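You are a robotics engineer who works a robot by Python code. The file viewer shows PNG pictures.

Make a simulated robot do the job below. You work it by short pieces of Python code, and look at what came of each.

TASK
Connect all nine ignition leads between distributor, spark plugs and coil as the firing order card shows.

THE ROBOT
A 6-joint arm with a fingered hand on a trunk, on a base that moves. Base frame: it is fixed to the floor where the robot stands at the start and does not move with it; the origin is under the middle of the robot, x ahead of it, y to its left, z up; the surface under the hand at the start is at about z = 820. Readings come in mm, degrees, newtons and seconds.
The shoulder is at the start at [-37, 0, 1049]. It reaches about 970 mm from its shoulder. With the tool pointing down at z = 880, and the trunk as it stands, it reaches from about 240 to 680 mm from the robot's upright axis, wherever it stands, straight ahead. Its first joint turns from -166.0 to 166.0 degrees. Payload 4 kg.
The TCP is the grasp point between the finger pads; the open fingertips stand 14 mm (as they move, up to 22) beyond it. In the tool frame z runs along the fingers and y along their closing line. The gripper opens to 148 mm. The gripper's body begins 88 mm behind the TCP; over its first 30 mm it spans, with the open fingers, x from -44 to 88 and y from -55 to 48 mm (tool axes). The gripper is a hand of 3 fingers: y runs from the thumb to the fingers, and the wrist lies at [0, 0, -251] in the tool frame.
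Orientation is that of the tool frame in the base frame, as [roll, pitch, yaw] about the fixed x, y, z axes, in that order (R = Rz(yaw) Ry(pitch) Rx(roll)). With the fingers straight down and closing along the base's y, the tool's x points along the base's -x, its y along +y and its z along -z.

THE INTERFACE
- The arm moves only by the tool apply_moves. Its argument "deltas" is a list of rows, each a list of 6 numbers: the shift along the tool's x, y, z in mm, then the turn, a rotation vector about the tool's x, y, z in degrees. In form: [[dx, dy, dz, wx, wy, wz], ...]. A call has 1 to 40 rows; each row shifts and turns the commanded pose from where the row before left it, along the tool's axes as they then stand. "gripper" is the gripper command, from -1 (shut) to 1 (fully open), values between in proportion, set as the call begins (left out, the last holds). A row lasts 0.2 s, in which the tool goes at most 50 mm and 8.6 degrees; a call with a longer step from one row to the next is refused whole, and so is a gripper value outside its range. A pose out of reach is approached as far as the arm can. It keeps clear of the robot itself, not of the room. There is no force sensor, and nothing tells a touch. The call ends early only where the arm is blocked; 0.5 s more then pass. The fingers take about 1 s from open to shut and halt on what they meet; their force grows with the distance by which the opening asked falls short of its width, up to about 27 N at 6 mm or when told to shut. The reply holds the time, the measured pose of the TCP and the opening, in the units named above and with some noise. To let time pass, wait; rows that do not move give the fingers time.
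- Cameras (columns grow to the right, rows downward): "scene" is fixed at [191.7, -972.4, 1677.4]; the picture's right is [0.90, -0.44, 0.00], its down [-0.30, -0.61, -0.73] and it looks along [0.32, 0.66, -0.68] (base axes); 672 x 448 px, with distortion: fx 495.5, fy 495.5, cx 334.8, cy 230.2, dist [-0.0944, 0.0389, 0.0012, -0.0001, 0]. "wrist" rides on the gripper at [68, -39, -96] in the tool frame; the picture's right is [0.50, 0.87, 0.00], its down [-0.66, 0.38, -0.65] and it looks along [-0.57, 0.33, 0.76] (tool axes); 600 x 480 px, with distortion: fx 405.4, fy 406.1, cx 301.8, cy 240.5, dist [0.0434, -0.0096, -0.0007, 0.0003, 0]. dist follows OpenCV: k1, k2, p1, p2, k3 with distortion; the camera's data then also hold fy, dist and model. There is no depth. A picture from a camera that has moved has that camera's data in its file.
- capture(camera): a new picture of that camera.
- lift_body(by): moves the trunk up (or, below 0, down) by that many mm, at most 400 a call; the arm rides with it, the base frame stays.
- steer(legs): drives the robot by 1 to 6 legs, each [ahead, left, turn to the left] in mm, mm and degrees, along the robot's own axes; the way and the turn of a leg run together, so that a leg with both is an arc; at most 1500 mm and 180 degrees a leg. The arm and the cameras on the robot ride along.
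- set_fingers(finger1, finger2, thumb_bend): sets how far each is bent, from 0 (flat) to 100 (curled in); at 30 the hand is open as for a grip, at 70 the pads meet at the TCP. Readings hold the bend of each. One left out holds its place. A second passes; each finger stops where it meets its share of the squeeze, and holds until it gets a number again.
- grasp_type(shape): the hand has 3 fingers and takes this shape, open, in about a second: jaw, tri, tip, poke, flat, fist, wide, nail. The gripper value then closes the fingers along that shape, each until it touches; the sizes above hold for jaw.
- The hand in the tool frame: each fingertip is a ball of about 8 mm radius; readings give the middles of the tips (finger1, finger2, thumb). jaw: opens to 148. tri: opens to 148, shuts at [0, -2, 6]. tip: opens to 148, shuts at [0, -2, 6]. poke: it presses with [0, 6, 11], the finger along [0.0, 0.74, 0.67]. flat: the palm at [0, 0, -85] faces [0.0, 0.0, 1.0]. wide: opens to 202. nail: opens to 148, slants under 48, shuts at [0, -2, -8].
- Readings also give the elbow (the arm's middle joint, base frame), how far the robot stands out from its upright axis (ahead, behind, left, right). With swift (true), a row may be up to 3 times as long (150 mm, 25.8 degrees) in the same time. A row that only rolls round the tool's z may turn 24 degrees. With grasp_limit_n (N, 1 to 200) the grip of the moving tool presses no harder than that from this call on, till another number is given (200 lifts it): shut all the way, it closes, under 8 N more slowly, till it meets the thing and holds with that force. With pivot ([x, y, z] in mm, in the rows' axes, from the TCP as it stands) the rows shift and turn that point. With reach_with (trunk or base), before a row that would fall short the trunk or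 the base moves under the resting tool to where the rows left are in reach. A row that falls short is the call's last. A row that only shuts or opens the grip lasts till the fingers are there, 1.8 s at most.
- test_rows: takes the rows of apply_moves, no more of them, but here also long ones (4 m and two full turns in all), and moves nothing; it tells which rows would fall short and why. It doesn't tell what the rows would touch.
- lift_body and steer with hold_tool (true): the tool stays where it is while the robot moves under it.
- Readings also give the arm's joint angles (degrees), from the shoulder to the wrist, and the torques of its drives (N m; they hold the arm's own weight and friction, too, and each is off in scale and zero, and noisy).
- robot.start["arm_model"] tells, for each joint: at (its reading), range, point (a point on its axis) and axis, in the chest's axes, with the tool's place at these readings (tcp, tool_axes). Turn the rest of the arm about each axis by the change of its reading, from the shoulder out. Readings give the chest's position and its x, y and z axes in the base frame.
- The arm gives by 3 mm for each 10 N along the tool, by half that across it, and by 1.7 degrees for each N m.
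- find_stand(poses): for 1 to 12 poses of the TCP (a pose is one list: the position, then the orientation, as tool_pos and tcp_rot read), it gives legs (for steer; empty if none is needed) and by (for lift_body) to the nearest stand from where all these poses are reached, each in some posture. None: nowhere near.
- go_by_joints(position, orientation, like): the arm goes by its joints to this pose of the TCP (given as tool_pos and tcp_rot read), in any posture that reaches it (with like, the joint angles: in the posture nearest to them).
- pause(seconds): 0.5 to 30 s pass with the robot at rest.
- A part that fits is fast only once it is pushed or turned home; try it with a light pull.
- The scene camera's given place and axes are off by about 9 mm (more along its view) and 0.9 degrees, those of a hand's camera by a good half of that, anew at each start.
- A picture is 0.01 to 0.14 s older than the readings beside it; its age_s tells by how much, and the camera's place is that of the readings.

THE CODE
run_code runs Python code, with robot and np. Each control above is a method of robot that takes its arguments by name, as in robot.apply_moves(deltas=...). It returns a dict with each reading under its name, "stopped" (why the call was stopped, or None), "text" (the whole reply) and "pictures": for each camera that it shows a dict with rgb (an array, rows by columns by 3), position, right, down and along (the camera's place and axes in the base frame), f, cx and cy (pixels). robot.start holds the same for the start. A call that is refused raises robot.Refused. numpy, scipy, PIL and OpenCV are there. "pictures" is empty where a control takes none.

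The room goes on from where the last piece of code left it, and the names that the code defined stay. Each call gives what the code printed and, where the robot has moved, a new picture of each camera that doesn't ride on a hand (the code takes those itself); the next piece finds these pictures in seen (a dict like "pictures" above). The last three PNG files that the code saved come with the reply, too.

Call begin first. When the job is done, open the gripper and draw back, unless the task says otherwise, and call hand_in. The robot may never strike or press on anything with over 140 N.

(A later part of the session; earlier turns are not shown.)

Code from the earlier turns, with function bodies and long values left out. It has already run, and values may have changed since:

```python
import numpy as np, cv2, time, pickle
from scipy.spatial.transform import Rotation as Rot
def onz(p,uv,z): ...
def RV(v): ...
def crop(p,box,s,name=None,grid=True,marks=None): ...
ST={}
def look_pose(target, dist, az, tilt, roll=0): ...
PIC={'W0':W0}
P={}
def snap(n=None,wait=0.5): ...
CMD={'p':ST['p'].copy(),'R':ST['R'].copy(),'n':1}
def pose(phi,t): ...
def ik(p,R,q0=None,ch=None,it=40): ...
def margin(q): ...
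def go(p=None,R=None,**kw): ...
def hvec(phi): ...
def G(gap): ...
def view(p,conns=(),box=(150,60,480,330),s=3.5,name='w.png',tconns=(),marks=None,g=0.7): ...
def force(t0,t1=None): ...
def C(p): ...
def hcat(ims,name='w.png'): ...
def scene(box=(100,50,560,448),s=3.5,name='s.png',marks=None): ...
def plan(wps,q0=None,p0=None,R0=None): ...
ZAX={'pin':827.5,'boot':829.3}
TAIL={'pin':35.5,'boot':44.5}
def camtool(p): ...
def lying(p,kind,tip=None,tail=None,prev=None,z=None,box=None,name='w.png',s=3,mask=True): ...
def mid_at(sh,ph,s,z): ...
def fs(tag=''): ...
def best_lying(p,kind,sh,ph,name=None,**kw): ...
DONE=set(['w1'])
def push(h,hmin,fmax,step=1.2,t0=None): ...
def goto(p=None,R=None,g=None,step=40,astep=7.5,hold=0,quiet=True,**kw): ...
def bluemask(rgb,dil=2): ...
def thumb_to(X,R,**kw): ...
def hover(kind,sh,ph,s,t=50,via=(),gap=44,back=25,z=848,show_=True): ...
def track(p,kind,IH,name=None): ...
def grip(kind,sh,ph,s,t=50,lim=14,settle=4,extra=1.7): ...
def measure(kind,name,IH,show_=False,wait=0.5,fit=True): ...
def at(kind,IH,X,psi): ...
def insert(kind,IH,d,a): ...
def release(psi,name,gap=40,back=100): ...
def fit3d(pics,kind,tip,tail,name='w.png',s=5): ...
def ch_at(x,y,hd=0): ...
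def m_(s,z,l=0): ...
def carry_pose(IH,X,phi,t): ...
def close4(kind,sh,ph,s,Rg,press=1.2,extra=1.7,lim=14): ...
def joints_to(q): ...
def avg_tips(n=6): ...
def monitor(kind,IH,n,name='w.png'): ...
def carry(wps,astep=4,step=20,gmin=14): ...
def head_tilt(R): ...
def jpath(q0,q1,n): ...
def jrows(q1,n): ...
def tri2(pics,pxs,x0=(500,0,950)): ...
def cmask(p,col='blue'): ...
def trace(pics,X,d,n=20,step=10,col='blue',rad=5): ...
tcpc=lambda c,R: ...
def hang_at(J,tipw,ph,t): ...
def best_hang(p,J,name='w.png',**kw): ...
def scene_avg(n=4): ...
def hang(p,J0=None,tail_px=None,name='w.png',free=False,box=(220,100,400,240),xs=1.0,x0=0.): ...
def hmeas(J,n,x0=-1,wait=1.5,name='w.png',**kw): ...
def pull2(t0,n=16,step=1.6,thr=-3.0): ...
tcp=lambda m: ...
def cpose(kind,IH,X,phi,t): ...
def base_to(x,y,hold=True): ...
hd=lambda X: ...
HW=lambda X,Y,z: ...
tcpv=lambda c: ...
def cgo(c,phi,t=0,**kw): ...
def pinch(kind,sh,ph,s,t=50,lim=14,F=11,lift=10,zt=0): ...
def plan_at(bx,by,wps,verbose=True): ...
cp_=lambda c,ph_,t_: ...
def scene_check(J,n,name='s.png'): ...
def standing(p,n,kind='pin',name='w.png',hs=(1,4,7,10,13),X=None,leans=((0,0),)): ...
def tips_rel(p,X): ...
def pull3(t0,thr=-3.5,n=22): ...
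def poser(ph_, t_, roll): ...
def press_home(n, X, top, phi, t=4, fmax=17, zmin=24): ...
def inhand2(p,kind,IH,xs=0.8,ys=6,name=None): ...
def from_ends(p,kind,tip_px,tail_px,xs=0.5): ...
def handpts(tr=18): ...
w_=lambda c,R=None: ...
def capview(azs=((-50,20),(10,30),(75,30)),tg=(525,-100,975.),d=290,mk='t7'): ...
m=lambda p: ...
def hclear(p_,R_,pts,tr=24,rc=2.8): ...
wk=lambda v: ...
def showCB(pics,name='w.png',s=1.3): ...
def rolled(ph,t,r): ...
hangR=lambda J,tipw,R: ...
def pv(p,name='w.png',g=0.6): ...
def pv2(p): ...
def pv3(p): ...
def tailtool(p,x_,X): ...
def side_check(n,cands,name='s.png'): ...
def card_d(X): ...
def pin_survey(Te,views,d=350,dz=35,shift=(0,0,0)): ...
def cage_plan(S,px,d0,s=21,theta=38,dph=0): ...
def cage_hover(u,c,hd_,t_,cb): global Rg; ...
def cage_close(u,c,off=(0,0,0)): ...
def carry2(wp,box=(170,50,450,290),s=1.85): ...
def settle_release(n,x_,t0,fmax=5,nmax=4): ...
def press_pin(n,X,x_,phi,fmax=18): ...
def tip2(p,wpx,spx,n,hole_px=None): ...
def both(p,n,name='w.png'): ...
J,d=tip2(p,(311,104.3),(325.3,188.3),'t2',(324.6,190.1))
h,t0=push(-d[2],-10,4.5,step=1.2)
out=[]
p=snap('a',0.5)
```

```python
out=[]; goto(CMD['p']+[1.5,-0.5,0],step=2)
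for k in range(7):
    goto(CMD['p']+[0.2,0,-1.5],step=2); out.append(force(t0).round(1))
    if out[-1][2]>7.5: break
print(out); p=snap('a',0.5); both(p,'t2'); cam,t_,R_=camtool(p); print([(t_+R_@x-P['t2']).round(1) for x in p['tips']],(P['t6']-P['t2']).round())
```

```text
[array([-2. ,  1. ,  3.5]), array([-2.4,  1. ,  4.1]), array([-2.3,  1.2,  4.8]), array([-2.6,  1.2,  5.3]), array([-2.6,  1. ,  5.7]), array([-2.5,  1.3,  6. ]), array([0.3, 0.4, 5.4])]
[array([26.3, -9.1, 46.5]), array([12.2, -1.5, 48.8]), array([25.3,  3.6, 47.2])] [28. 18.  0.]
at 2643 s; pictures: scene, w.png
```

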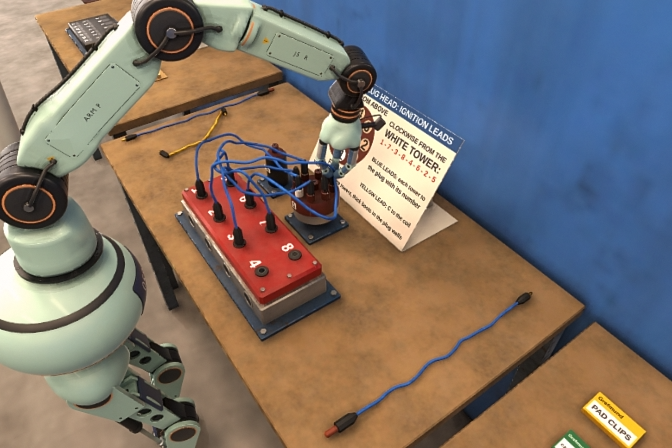

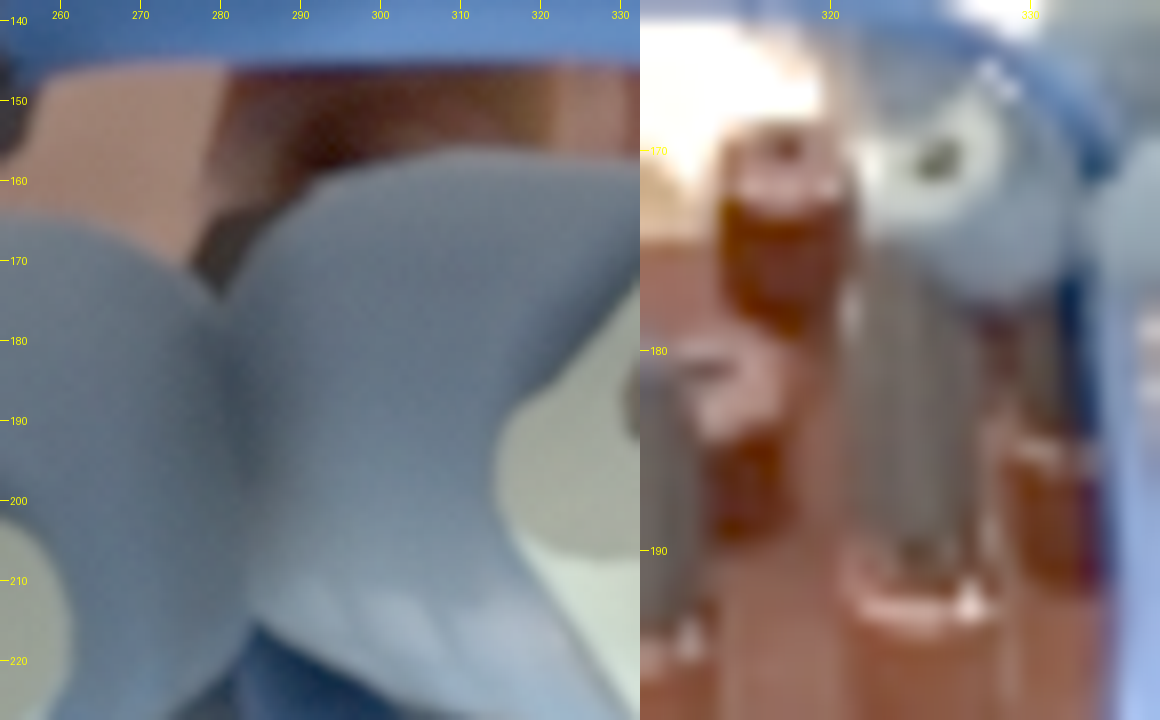

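```python
I1=crop(scene_avg()['rgb'],(180,110,380,250),3.9,None)
goto(CMD['p']+[0,0,5],step=2); goto(g=G(24),hold=4,grasp_limit_n=200); goto(CMD['p']+[3,0,18],step=4); goto(CMD['p']+[-12,0,14],step=4); pC=snap('a',0.8)
I2=crop(scene_avg()['rgb'],(180,110,380,250),3.9,None); hcat([I1,I2],'s.png')
x_,X2=standing(pC,'t2',hs=(0,3,6,9,12))
```

```text
standing: shoulder 6.7 above, lean (x,y) 2.9 3.6 deg score 69 | others [(68, 7.0, 3.0, 3.0), (68, 6.7, 3.0, 4.0), (68, 6.7, 3.0, 4.0), (60, 8.4, 2.0, 4.0)]
at 2649 s; pictures: scene, s.png, w.png
```

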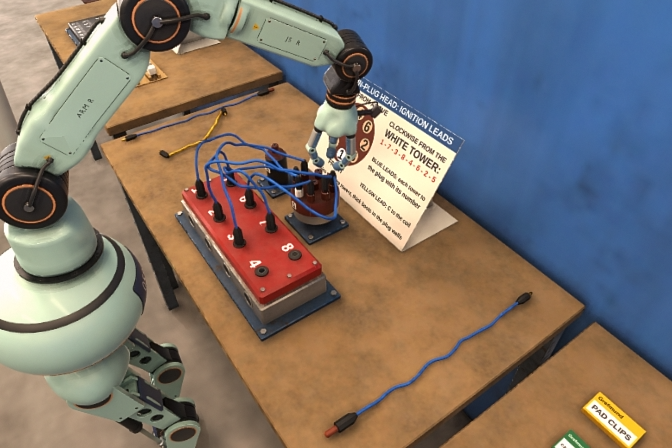

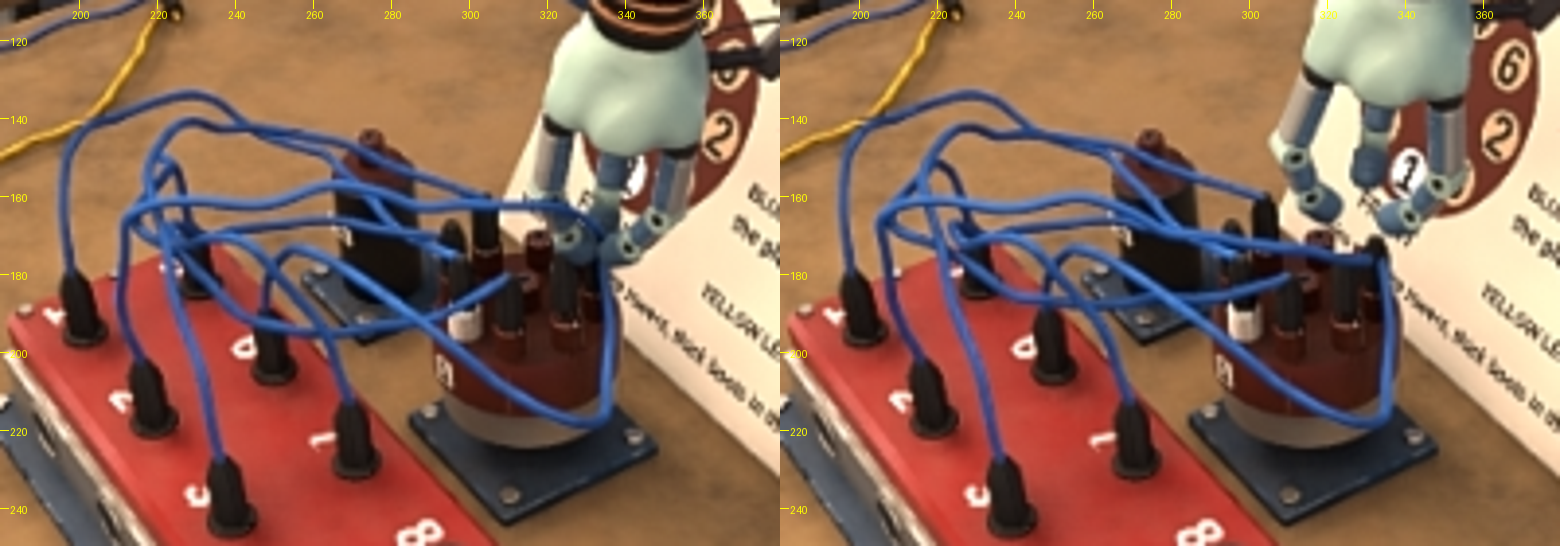

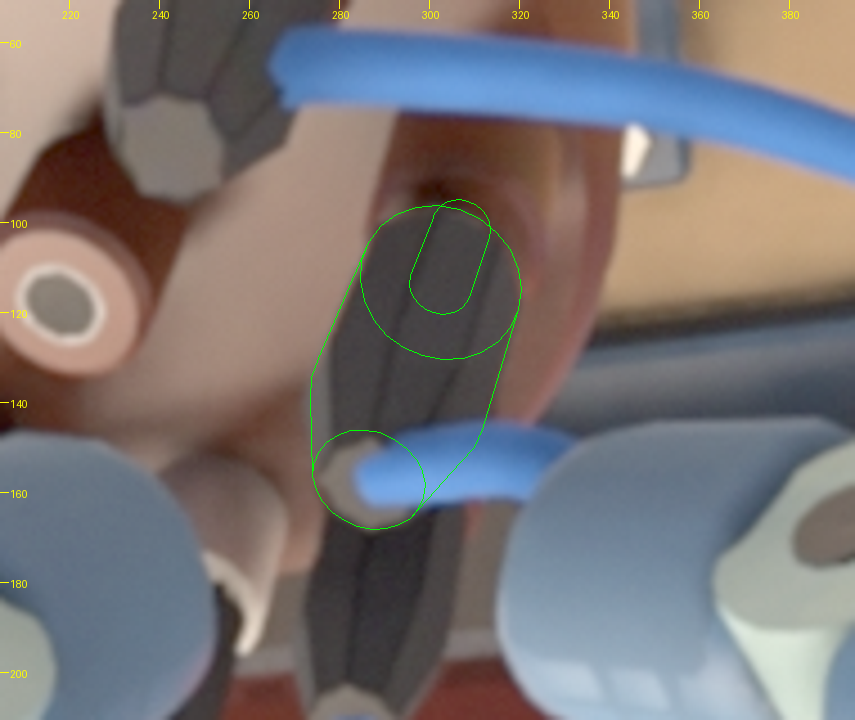

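```python
x_[1:3]*=0.5
press_pin('t2',X2,x_,62); DONE.add('t2'); scene((170,80,400,250),4.6,'s.png')
```

```text
52.6:(-0,0,0.2) 51.4:(-0,-0,1.5) 50.2:(-0,-0,0.4) 49.0:(-1,0,3.4) 47.8:(-1,-1,5.4)
46.2:(-1,-1,7.5) 45.0:(-1,-0,9.9) 43.8:(-1,-0,9.9) 42.6:(-2,-1,11.4) 41.4:(-1,-0,12.4) 40.2:(-2,-1,14.0) 39.0:(-1,-1,11.3) 37.8:(-2,-1,12.5) 36.6:(-2,-2,13.7) 35.4:(-3,-1,16.1) 34.2:(-3,-2,22.0)
tips end 41.3
standing: shoulder 0.1 above, lean (x,y) 1.4 1.7 deg score 84 | others [(84, 0.1, 1.0, 2.0), (74, 0.2, -1.0, 2.0)]
at 2665 s; pictures: scene, w.png, s.png
```

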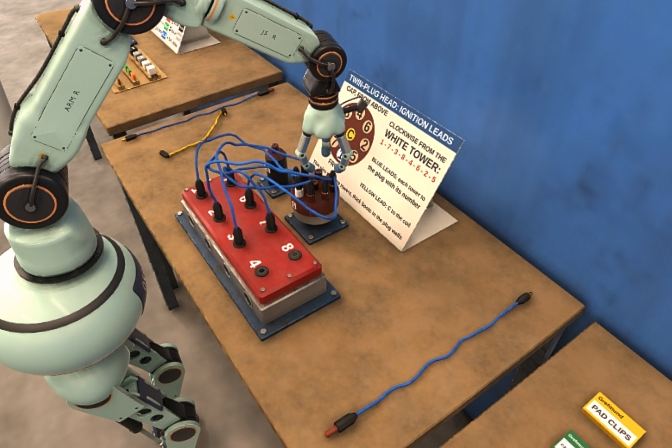

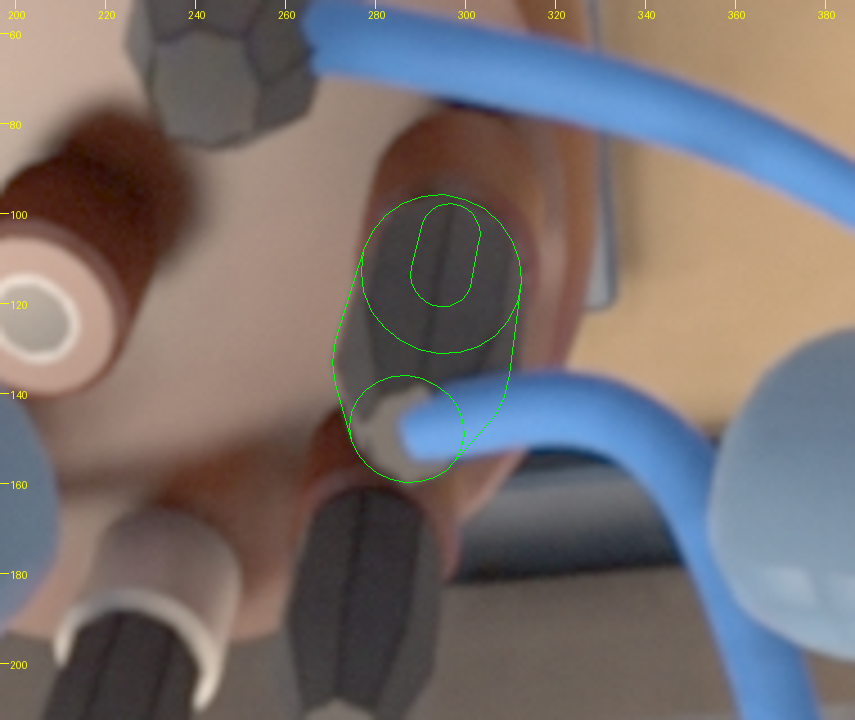

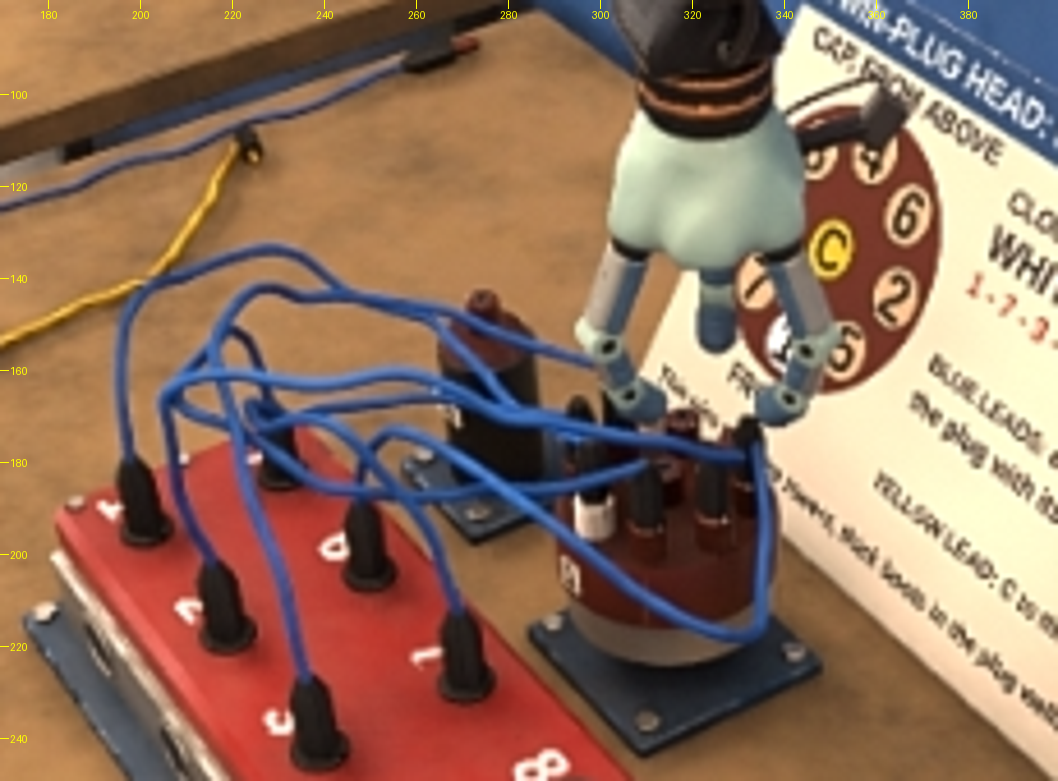

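```python
go(CMD['p']+[0,0,170],step=20); go([480,-230,1240],pose(150,0),step=25,astep=7); go([450,-240,1240],pose(240,0),step=25,astep=7)
base_to(-40,-200,hold=True)
tg=np.array([460,-200,1010.]); S7=[]
for az,t_ in [(-40,22),(30,25),(100,28)]:
    w=look_pose(tg,360,az,t_); print(w[0]); go(*w,astep=7,step=25,g=1); S7.append(snap('sv',0.6))
CB={}
CB['6']=trace(S7,P['w6']+[0,0,46],[0,0,1],n=45,rad=4); CB['7']=trace(S7,P['w7']+[0,0,46],[0,0,1],n=14,rad=4); CB['3']=trace(S7,P['w3']+[0,0,46],[0,0,1],n=14,rad=4)
CB['2']=trace(S7,P['t2']+[0,-8,37],[0,-1,.2],n=30,rad=5); CB['5']=trace(S7,P['t5']+[-10,0,36],[-1,0,.1],n=20,rad=3.5)
for k in CB: print(k,[tuple(int(v) for v in x) for x in CB[k][::3]])
showCB(S7[:2]); showCB(S7[2:],'w2.png')
```

```text
base [-41.6, -200.6, -0.8] None gap 49.0
[ 389.69 -141.21 1227.62]
[ 370.95 -251.6  1222.53]
[ 479.94 -312.14 1216.85]
6 [(394, -94, 973), (398, -104, 1002), (405, -121, 1026), (412, -145, 1043), (428, -173, 1044), (442, -200, 1034), (454, -227, 1027), (472, -242, 1007), (491, -258, 990), (515, -266, 972), (532, -261, 946), (550, -243, 929), (567, -216, 928), (578, -193, 946), (574, -180, 975), (560, -183, 1004)]
7 [(411, -192, 973), (405, -193, 1003), (398, -190, 1032), (385, -186, 1059), (370, -177, 1084)]
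3 [(332, -205, 973), (331, -198, 1002), (333, -188, 1031), (329, -163, 1050), (334, -144, 1073)]
2 [(557, -170, 994)]
5 [(514, -155, 993), (485, -163, 992), (456, -164, 1006), (427, -164, 1015), (398, -166, 1024), (371, -164, 1036), (351, -154, 1058)]
at 2684 s; pictures: scene, w.png, w2.png
```

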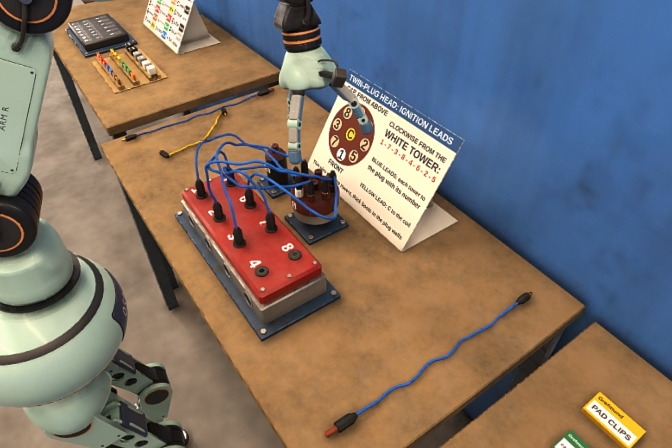

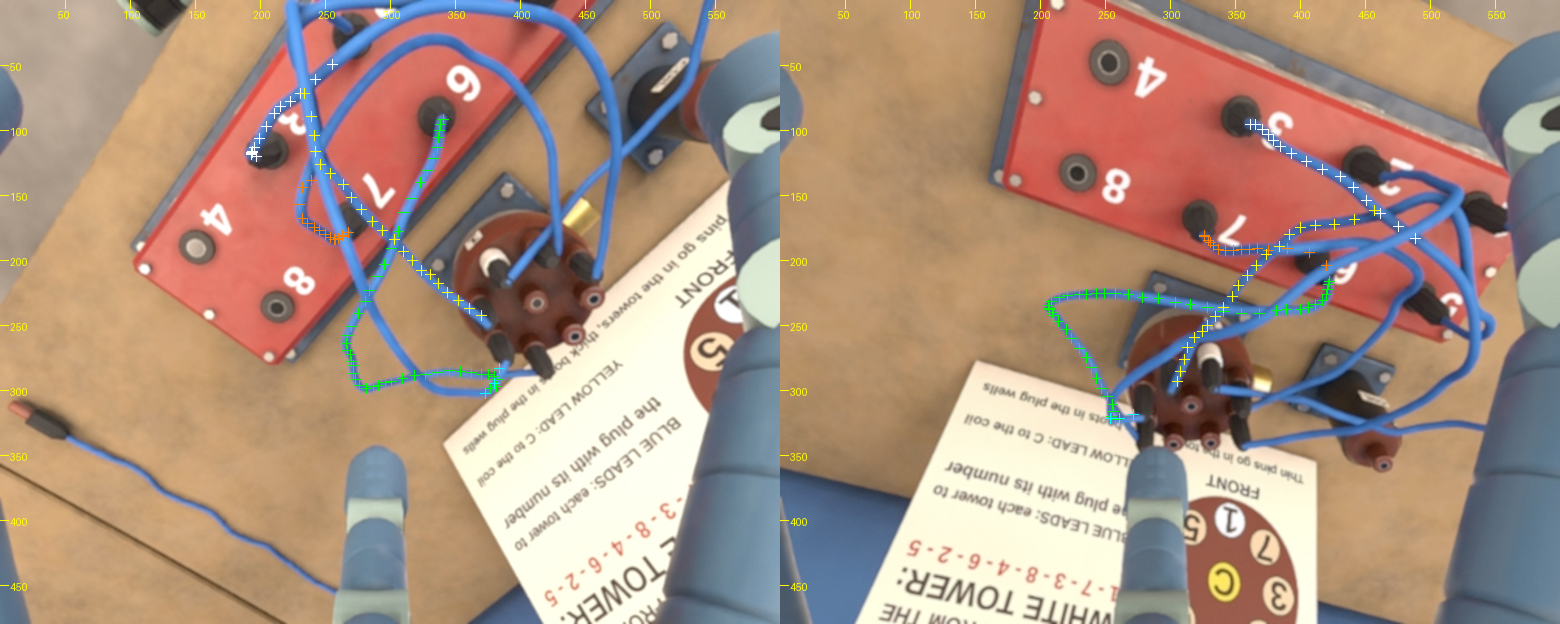

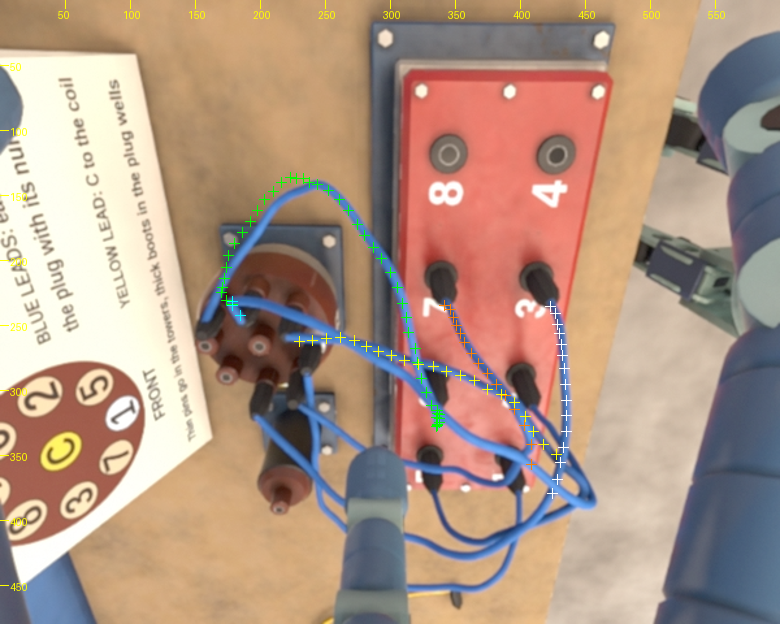

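```python
p=scene((0,0,672,448),2.2,'s.png')
```

```text
at 2684 s; pictures: s.png
```

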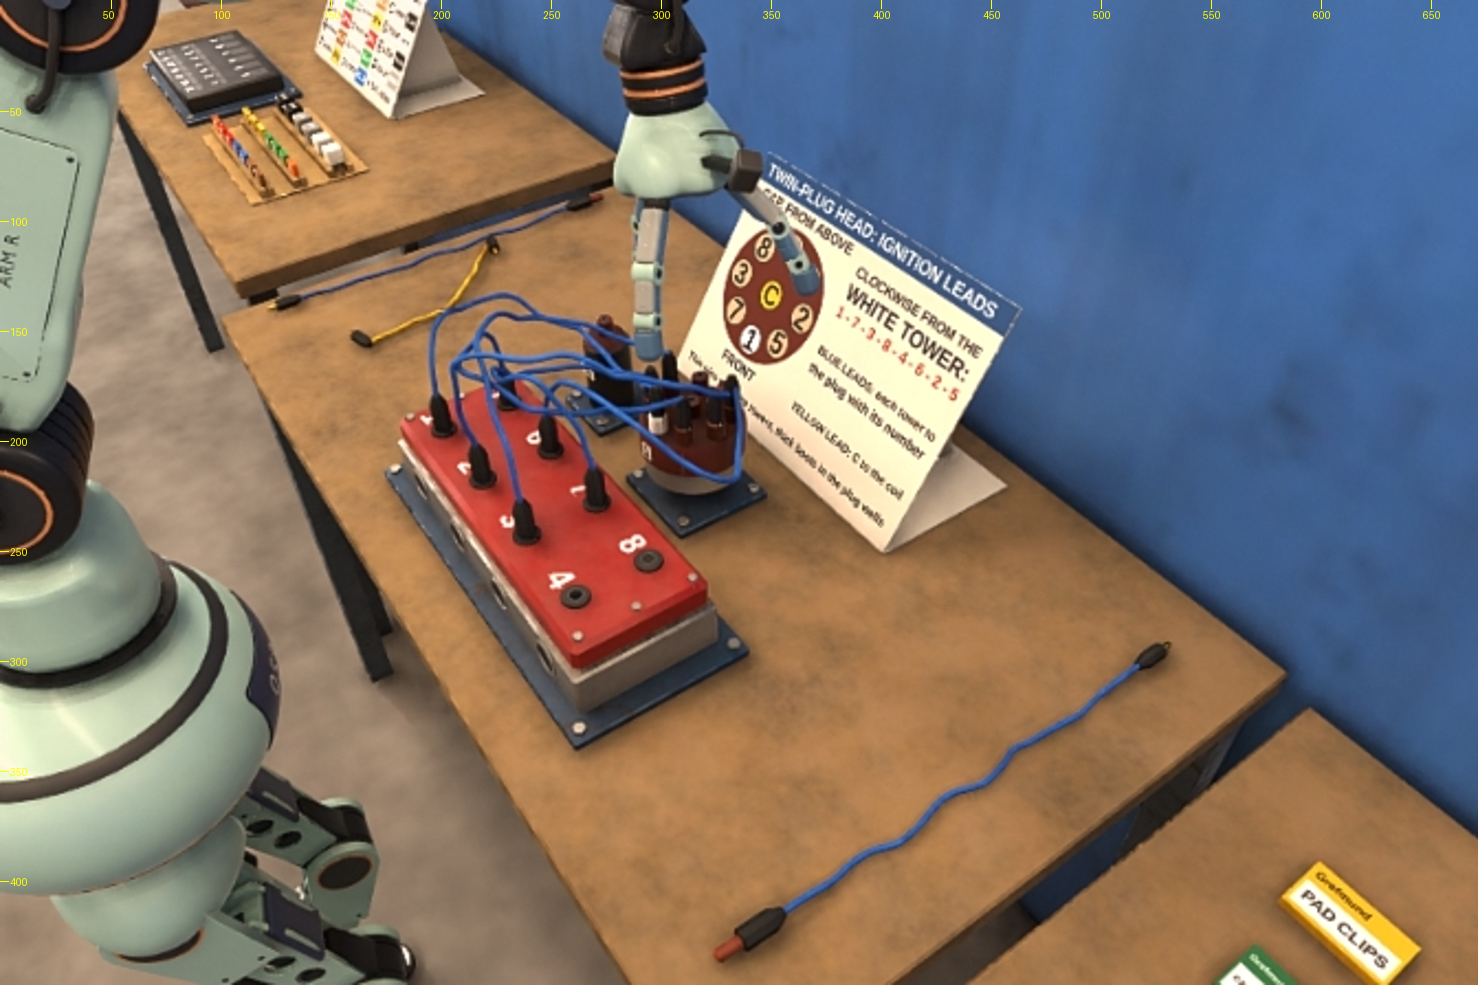

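```python
print(ST['r']['joint angles'],ST['r']['robot x, y, heading'],CMD)
print(ZAX,TAIL)
sh0=np.array([650,583,829.]);ph0=10
Rg=pose(ph0,45)
for b in [(-20,200),(-25,260),(-30,320),(-40,400),(-50,480)]:
    plan_at(*b,[(np.array([560,560,1000.]),Rg),(mid_at(sh0,ph0,58,893),Rg),(mid_at(sh0,ph0,28,835),Rg)])
crop(p,(90,60,310,190),6,'s.png')
```

```text
[5.7, 17.8, 0.0, 79.9, -12.2, 74.5, -163.7] [-41.8, -200.7, -0.8] {'p': array([ 479.94, -312.14, 1216.85]), 'R': array([[-0.35, -0.94,  0.04],
       [-0.92,  0.33, -0.22],
       [ 0.19, -0.11, -0.98]]), 'n': 1}
{'pin': 827.8, 'boot': 829.3} {'pin': 35.3, 'boot': 44.5}
(-20, 200) margin 49 jump 6 q5 21 98/-95/21/-65 88/-110/22/-50 77/-110/20/-51
(-25, 260) margin 35 jump 6 q5 19 105/-110/18/-53 95/-127/21/-36 85/-129/20/-35
(-30, 320) margin 18 jump 6 q5 17 110/-129/16/-39 101/-144/21/-23 91/-146/21/-22
(-40, 400) margin -2 jump 5 q5 15 114/-157/14/-17 105/-164/21/-10 95/-165/22/-9
(-50, 480) margin -12 jump 5 q5 15 115/171/14/5 106/176/22/1 97/176/22/1
at 2684 s; pictures: s.png
```

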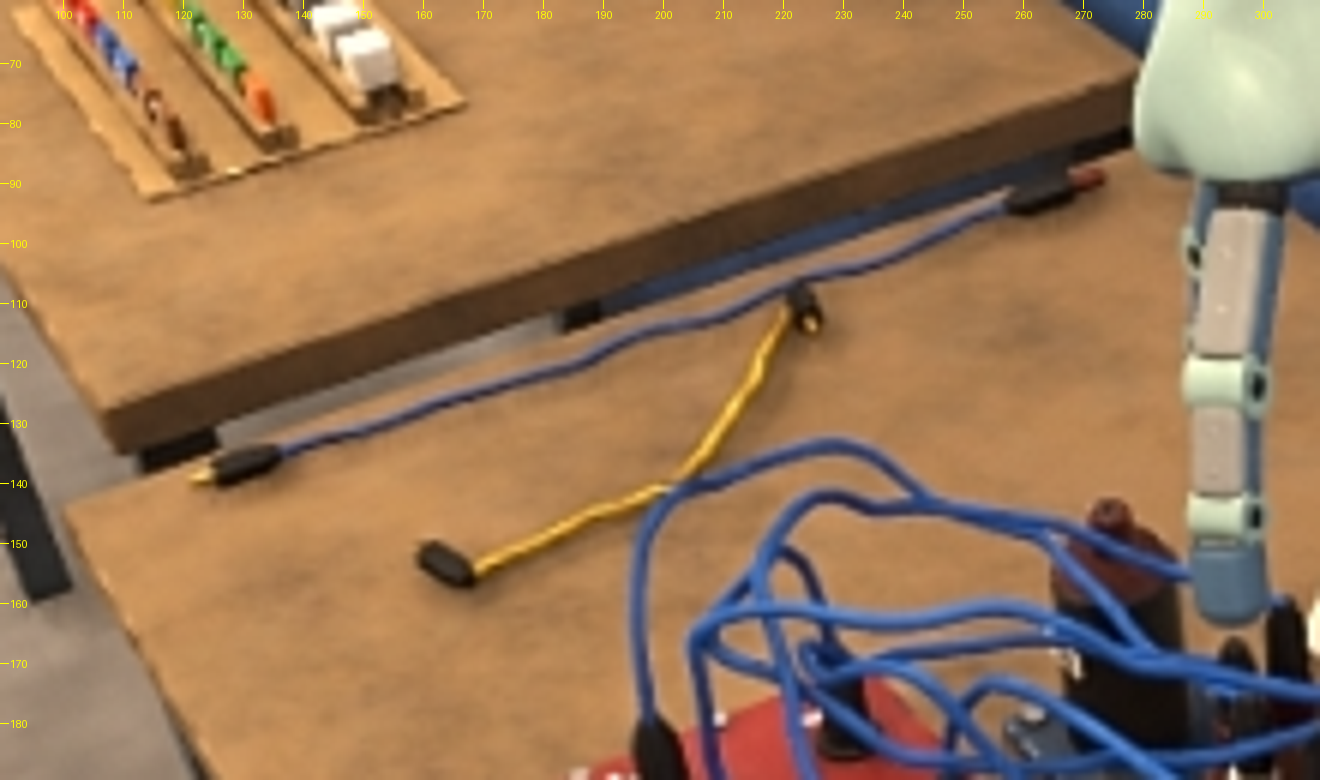

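```python
go(np.array([440,-250,1260.]),pose(-45,8),astep=6,step=25,g=G(44))
base_to(-20,200,hold=False)
print(CMD['p'],ST['r']['joint angles'])
wps=[(np.array([500,430,1150.]),pose(-10,20)),(np.array([570,560,980.]),pose(8,35))]
ok,q=plan(wps)
if ok:
    for w in wps: go(*w,astep=6,step=25)
    p=snap('lk',0.6); view(p,box=(0,0,600,480),s=2,name='w.png')
```

```text
base [-19.4, 206.7, -0.5] None gap 44.6
[ 460.52  155.62 1260.63] [2.3, 7.8, 0.0, 86.3, -5.3, 75.5, -137.0]
path: margin 35 jump 3 min|q5| 51 end [ -30.   18.    0.   93.  -19.   51. -130.]
path: margin 43 jump 6 min|q5| 23 end [ -37.   42.    0.   89.  -55.   23. -105.]
at 2696 s; pictures: scene, w.png
```

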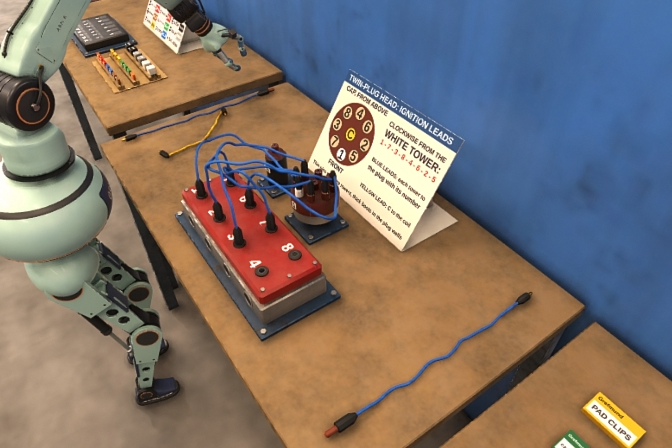

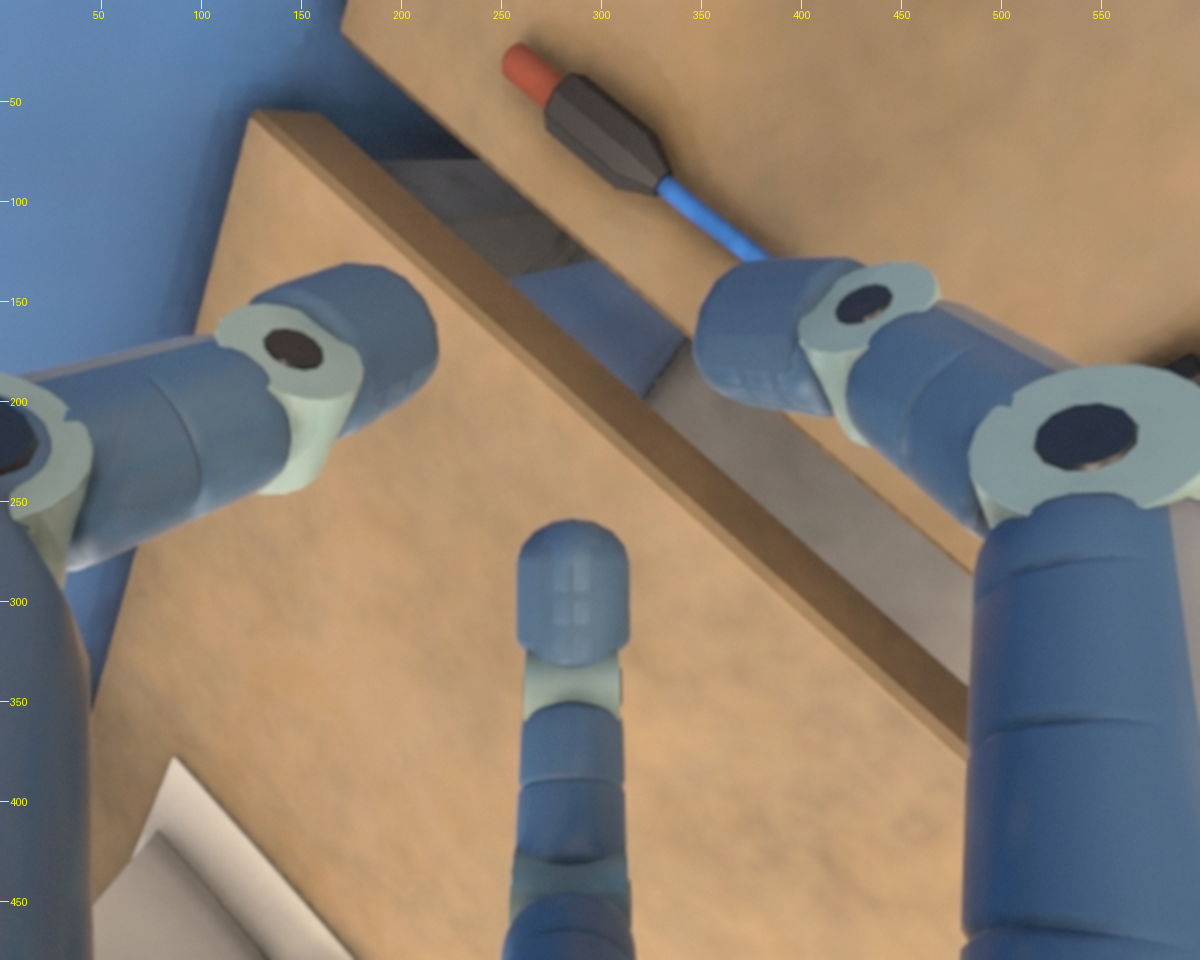

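```python
sh,ph=lying(p,'boot',(254,27),(330,92),name=None)
sh,ph=best_lying(p,'boot',sh,ph,name='w.png')
cam=C(p)
E1=onz(cam,(171,17),820);E2=onz(cam,(342,169),820);E3=onz(cam,(480,285),820)
print(E1,E2,E3)
for E in (E1,E2,E3): print((E-sh)@hvec(ph),(E-sh)@hvec(ph+90))
print(onz(cam,(125,57),820),onz(cam,(480,378),820))
```

```text
len 67.6 lying sh [675.32 581.78 829.3 ] ph 9.3 res 0.22 n 163
score 183 lying sh [675.32 581.78 829.3 ] ph 9.3 res 0.23 n 163
[766.16 632.95 820.  ] [594.48 607.33 820.  ] [479.15 587.76 820.  ]
97.92147811356371 35.80594602613625
-75.64835186040685 38.295162199847596
-192.61787267666628 37.63275425691033
[789.72 690.66 820.  ] [424.76 631.33 820.  ]
at 2696 s; pictures: w.png
```

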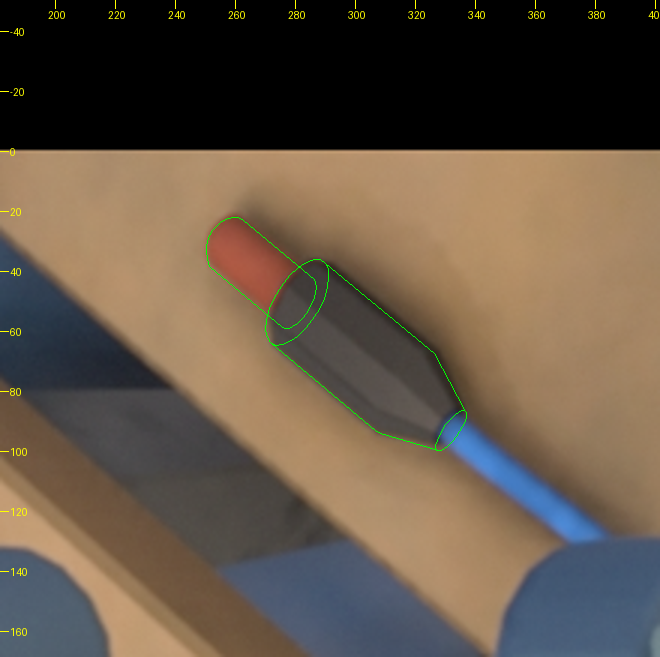

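```python
sh,ph=hover('boot',sh,ph,23,t=45)
print(ST['r']['joint angles'])
```

```text
path: margin 59 jump 16 min|q5| 20 end [-36.  55.   0.  83. -99.  20. -63.]
path: margin 57 jump 3 min|q5| 20 end [ -35.   61.    0.   78. -104.   20.  -58.]
score 148 lying sh [676.37 582.44 829.3 ] ph 8.9 res 0.24 n 161
[-35.3, 61.1, 0.0, 77.8, -104.9, 20.4, -57.5]
at 2699 s; pictures: scene, w.png
```

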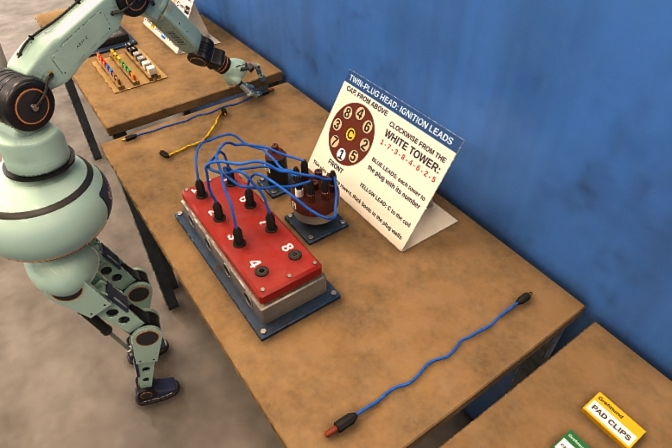

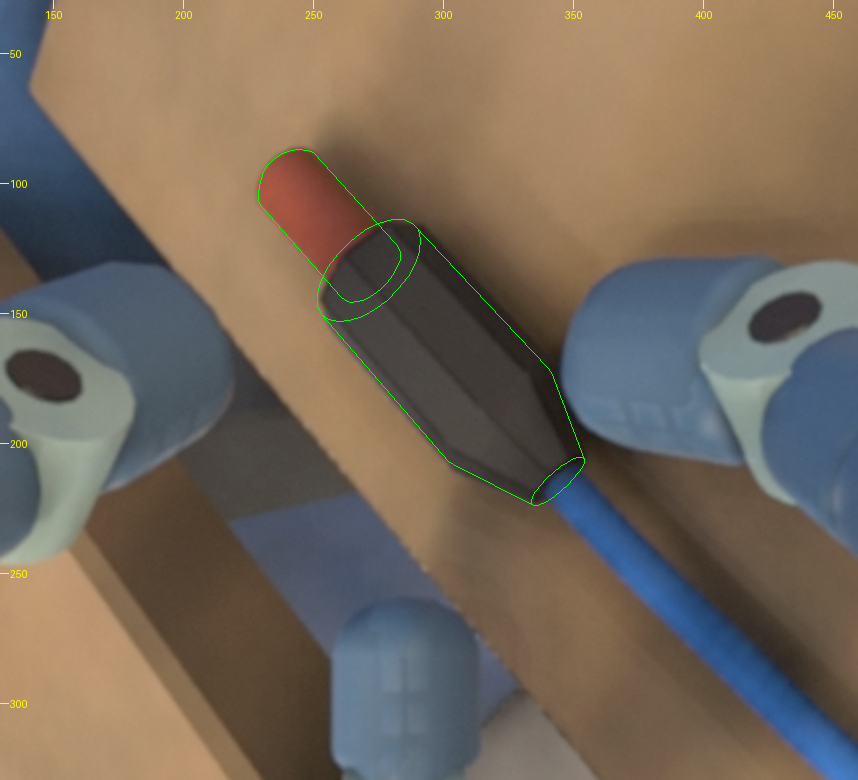

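```python
IH=pinch('boot',sh,ph,24,t=46,lim=20,F=7)
p=PIC['g1']; IH=track(p,'boot',IH,name='w.png'); fs()
```

```text
contact 840.0 [0.55 0.32 4.64] [-0.02 -0.73  0.44]
press 2.0/9.7/35.1 5.8/9.9/34.6 6.2/8.6/35.7 8.6/9.1/36.4
ask 23.8 [67.0, 67.0, 64.0] [[14.7, 6.2, 4.7], [-14.9, 6.3, 4.2], [0.1, -15.2, 4.5]]
shut 23.1 [67.0, 67.0, 64.0] [[13.9, 5.8, 4.4], [-14.9, 6.3, 4.2], [-0.2, -14.4, 3.1]]
score 120 inhand sh [ -0.16 -10.16  22.76] theta 39.8 yaw -0.0 tip [ -0.17 -24.87  40.44] res 0.25 n 115 | finger s [25.2  24.79 12.71] up [-1.88 -0.78 14.53]
track score 119 theta 39.8 yaw -0.0 tip [ -0.15 -24.88  40.4 ] s [25.17 24.77 12.66] up [-1.86 -0.76 14.54]
 21.7 [67.0, 67.0, 65.0] [[14.7, 7.4, 4.6], [-14.9, 6.3, 4.2], [-0.4, -13.2, 3.7]]
at 2713 s; pictures: scene, w.png
```

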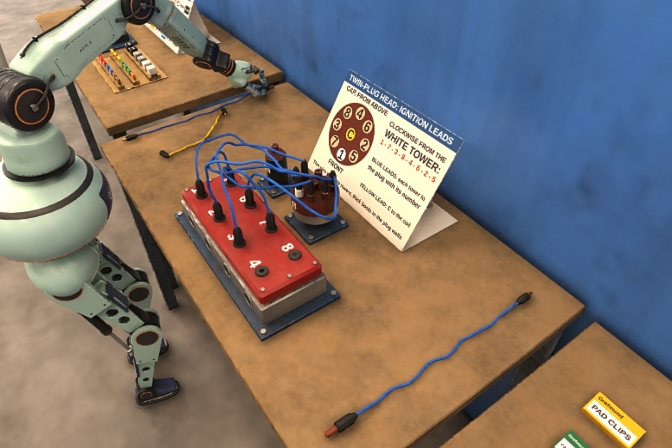

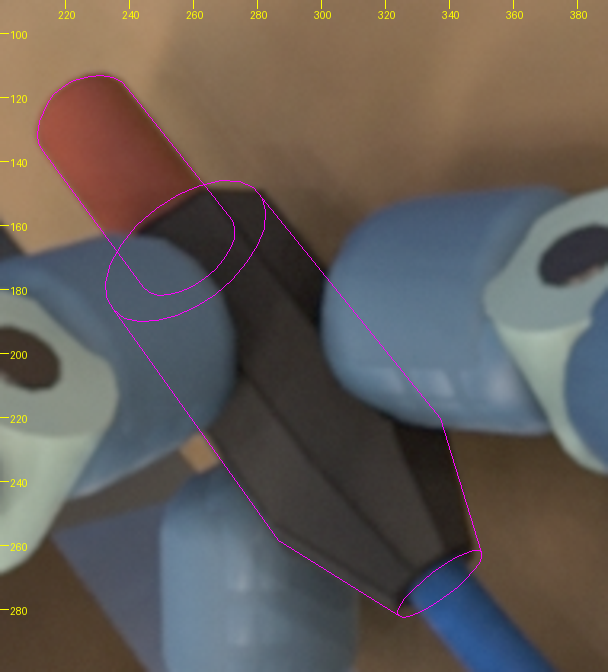

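```python
obs=[P['w3']+[0,0,z] for z in range(20,160,10)]+[P['w7']+[0,0,z] for z in range(20,120,10)]+[np.array(x,float) for x in [(454,-227,1027),(491,-258,990),(515,-266,972),(430,-210,1045),(472,-243,1010)]]
for psi in (180,190,200,210,220):
    print(psi,'clear %.0f %.0f'%(hclear(*at('boot',IH,P['w8']+[0,0,17],psi),obs,tr=16),hclear(*at('boot',IH,P['w8']+[0,0,-23],psi),obs,tr=16)))
    for b in [(-40,-200),(-40,-260),(0,-230)]:
        plan_at(*b,[at('boot',IH,(400,-400,1460),psi),at('boot',IH,(600,-440,1400),psi),at('boot',IH,(600,-440,1180),psi),at('boot',IH,(480,-340,1040),psi),at('boot',IH,P['w8']+[0,0,17],psi),at('boot',IH,P['w8']+[0,0,-23],psi)])
wps=[cpose('boot',IH,(670,575,960),6,46),cpose('boot',IH,(590,560,1130),-5,36),cpose('boot',IH,(480,520,1260),-25,20),cpose('boot',IH,(430,480,1350),-60,5),cpose('boot',IH,(420,440,1400),-110,-10),cpose('boot',IH,(430,400,1440),-145,-28),at('boot',IH,(450,350,1470),-165)]
plan(wps)
```

```text
180 clear -6 -6
(-40, -200) margin 1 jump 21 q5 14 69/26/79/-36 28/19/80/-24 81/30/39/-44 124/80/14/-95 139/150/22/-163 139/157/29/-171
(-40, -260) margin -9 jump 36 q5 9 74/21/75/-27 42/15/73/-20 87/25/35/-36 127/86/8/-95 141/170/22/-174 141/172/29/-177
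(0, -230) margin -4 jump 24 q5 13 77/27/79/-36 51/19/71/-26 93/31/35/-45 133/91/13/-105 147/160/26/-171 147/164/34/-176
190 clear 15 15
(-40, -200) margin -999 jump 28 q5 81 65/33/85/-47 2/26/95/-29 -10/38/134/-2 -10/64/154/34 -10/72/159/47 -10/69/158/44
(-40, -260) margin 1 jump 19 q5 17 71/29/80/-40 35/23/79/-31 84/34/42/-53 125/79/18/-99 140/144/23/-162 140/152/29/-170
(0, -230) margin 0 jump 15 q5 21 74/34/85/-48 46/26/77/-37 89/38/43/-61 130/81/22/-106 145/137/27/-161 145/145/34/-171
200 clear 36 36
(-40, -200) margin -999 jump 303 q5 79 60/38/92/-56 11/32/94/-40 -10/44/130/-10 -10/76/148/34 -10/6/79/327 -10/78/146/750
(-40, -260) margin 8 jump 19 q5 24 68/35/87/-51 19/29/90/-38 79/39/50/-65 122/73/27/-103 138/121/26/-152 138/132/30/-163
(0, -230) margin 4 jump 12 q5 29 70/39/91/-58 37/32/86/-46 85/42/52/-72 127/73/31/-109 143/116/30/-154 143/127/34/-166
210 clear 46 52
(-40, -200) margin -999 jump 329 q5 55 53/42/99/-63 23/36/94/-53 -10/47/125/-23 -10/86/144/33 -10/90/140/753 -10/19/71/1384
(-40, -260) margin -999 jump 18 q5 31 63/39/94/-60 16/35/96/-46 73/41/59/-74 119/66/35/-107 134/102/30/-145 134/113/32/-157
(0, -230) margin 8 jump 25 q5 34 65/42/98/-66 12/38/101/-48 79/43/60/-80 123/66/39/-112 139/99/34/-149 139/109/36/-161
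220 clear 52 61
(-40, -200) margin -999 jump 17 q5 39 45/45/107/-69 21/39/100/-62 54/42/75/-82 108/57/49/-112 125/78/39/-138 125/85/39/-146
(-40, -260) margin -999 jump 336 q5 28 56/43/101/-67 27/38/96/-59 -10/51/126/-26 -10/96/142/40 -10/79/146/1091 -10/104/27/1634
(0, -230) margin -999 jump 18 q5 39 59/45/105/-73 13/41/104/-57 71/43/70/-87 118/60/46/-116 134/84/38/-145 134/93/38/-155
path: margin 58 jump 5 min|q5| 21 end [-37.  48.   0.  84. -86.  23. -74.]
path: margin 62 jump 10 min|q5| 25 end [ -43.   30.    0.   81.  -40.   47. -110.]
path: margin 31 jump 6 min|q5| 52 end [ -46.   22.    0.   64.  -22.   84. -109.]
path: margin -2 jump 7 min|q5| 88 end [-40.  31.   0.  29.  -9. 117. -85.]
path: margin -4 jump 5 min|q5| 116 end [-29.  26.   0.  27.   5. 116. -40.]
path: margin 5 jump 7 min|q5| 87 end [-23.   4.   0.  58.   4.  87. -12.]
path: margin 31 jump 5 min|q5| 73 end [-21.  -6.   0.  68.  -5.  73.   5.]
at 2713 s; pictures: none, as the robot has not moved
```

```python
wps=[cpose('boot',IH,(670,575,960),6,46),cpose('boot',IH,(590,560,1130),-5,36),cpose('boot',IH,(490,520,1250),-25,24),cpose('boot',IH,(430,470,1290),-60,8),cpose('boot',IH,(420,440,1310),-110,-14),cpose('boot',IH,(420,400,1350),-145,-32),at('boot',IH,(440,300,1400),-160),at('boot',IH,(450,100,1480),-160)]
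ok,q=plan(wps)
def plan_q(bx,by,wps,q,verbose=True):
    ch=ch_at(bx,by); q,e=ik(*wps[0],np.array(q,float),ch); m=margin(q) if e<1 else -999; s5=abs(q[5]); jump=0; qs=[q]
    for (p0,R0),(p1,R1) in zip(wps[:-1],wps[1:]):
        w=Rot.from_matrix(R0.T@R1).as_rotvec(degrees=True);n=int(max(2,np.linalg.norm(p1-p0)/25,np.linalg.norm(w)/5))
        for i in range(1,n+1):
            q2,e=ik(p0+(p1-p0)*i/n,R0@RV(w*i/n),q,ch); jump=max(jump,np.abs(q2-q).max()); q=q2; s5=min(s5,abs(q[5])); m=min(m,margin(q) if e<1 else -999)
        qs.append(q)
    if verbose: print((bx,by),'margin %.0f jump %.0f q5 %.0f'%(m,jump,s5),' '.join('%d/%d/%d/%d'%tuple(x[3:]) for x in qs))
    return m,jump
for psi in (198,205):
    for b in [(-100,-160),(-100,-220),(-100,-280),(-50,-220)]:
        plan_q(*b,[at('boot',IH,(b[0]+470,b[1]-110,1480),200),at('boot',IH,(560,-450,1380),psi),at('boot',IH,(610,-460,1180),psi),at('boot',IH,(480,-340,1040),psi),at('boot',IH,P['w8']+[0,0,17],psi),at('boot',IH,P['w8']+[0,0,-23],psi)],q)
print([ (j.get('range')) for j in robot.start['arm_model']['joints']] if isinstance(robot.start['arm_model'],dict) and 'joints' in robot.start['arm_model'] else robot.start['arm_model'])
```

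```text
path: margin 58 jump 5 min|q5| 21 end [-37.  48.   0.  84. -86.  23. -74.]
path: margin 62 jump 10 min|q5| 25 end [ -43.   30.    0.   81.  -40.   47. -110.]
path: margin 35 jump 6 min|q5| 52 end [ -47.   22.    0.   68.  -26.   80. -106.]
path: margin 15 jump 4 min|q5| 83 end [-40.  22.   0.  55. -11. 100. -82.]
path: margin 15 jump 4 min|q5| 88 end [-27.  11.   0.  67.   8.  88. -44.]
path: margin 31 jump 5 min|q5| 64 end [-22.  -7.   0.  88.   6.  64. -15.]
path: margin 51 jump 4 min|q5| 61 end [ -9. -13.   0.  88.   8.  61. -13.]
path: margin 27 jump 5 min|q5| 64 end [ 30.   0.   0.  60.  31.  88. -43.]
(-100, -160) margin -999 jump 21 q5 87 59/31/87/-43 8/32/93/-42 -10/31/89/-42 -10/59/144/15 -10/68/150/30 -10/66/149/28
(-100, -220) margin -999 jump 16 q5 24 59/31/87/-43 15/30/90/-39 52/34/59/-56 110/64/28/-93 126/108/24/-138 126/120/26/-150
(-100, -280) margin 14 jump 16 q5 19 59/31/87/-43 27/27/83/-37 62/33/53/-54 113/67/22/-90 128/123/21/-146 128/134/24/-158
(-50, -220) margin 12 jump 12 q5 26 59/31/87/-43 38/32/83/-46 68/38/55/-64 119/70/29/-101 134/114/27/-147 134/125/30/-159
(-100, -160) margin -999 jump 22 q5 32 59/31/87/-43 18/34/92/-51 20/36/78/-58 101/59/40/-98 118/86/32/-129 118/94/32/-139
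(-100, -220) margin -999 jump 18 q5 28 59/31/87/-43 15/33/92/-46 45/36/66/-62 107/62/34/-97 123/96/28/-134 123/106/29/-145
(-100, -280) margin -999 jump 24 q5 84 59/31/87/-43 5/31/96/-38 -10/35/117/-22 -10/58/148/20 -10/63/154/31 -10/61/153/30
(-50, -220) margin 15 jump 11 q5 30 59/31/87/-43 28/35/90/-50 63/40/61/-70 116/66/35/-104 132/102/30/-143 132/112/32/-154
{'at': [-24.69, -10.02, 0.0, 103.34, -4.39, 77.33, -64.68], 'range': [[-164.0, 164.0], [-84.0, 118.0], [0.0, 0.0], [2.0, 147.0], [-164.0, 164.0], [-115.0, 115.0], [-172.0, 172.0]], 'point': [[30.0, 0.0, -167.5], [30.0, 0.0, 0.0], [12.3, -8.2, 110.6], [4.8, -11.6, 375.3], [107.2, 35.5, 406.9], [320.3, 133.5, 393.3], [332.8, 133.5, 324.4]], 'axis': [[0.0, 0.0, -1.0], [-0.4178, 0.9085, 0.0], [0.0, 0.0, 0.0], [-0.4178, 0.9085, 0.0], [0.907, 0.4171, -0.0579], [-0.4206, 0.904, -0.0765], [0.1791, 0.0001, -0.9838]], 'slides': [False, False, False, False, False, False, False], 'tcp': [365.2, 133.5, 146.6], 'tool_axes': [[-0.9838, 0.0001, -0.1791], [0.0001, 1.0, 0.0001], [0.1791, 0.0001, -0.9838]]}
at 2713 s; pictures: none, as the robot has not moved
```

```python
carry(wps[:6])
p=snap('last',0.8); IH=track(p,'boot',IH)
scene((0,0,400,300),3,'s.png')
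```

```text
gaps [21.6, 21.0, 21.3, 21.1, 21.1, 20.4]
carried 20.4 [67.0, 67.0, 66.0] [[14.7, 7.4, 4.6], [-14.9, 7.4, 3.8], [-0.2, -12.9, 4.2]]
track score 127 theta 37.8 yaw -0.0 tip [ -0.13 -23.25  41.94] s [25.29 25.91 13.17] up [-1.37 -0.88 14.93]
at 2732 s; pictures: scene, s.png
```

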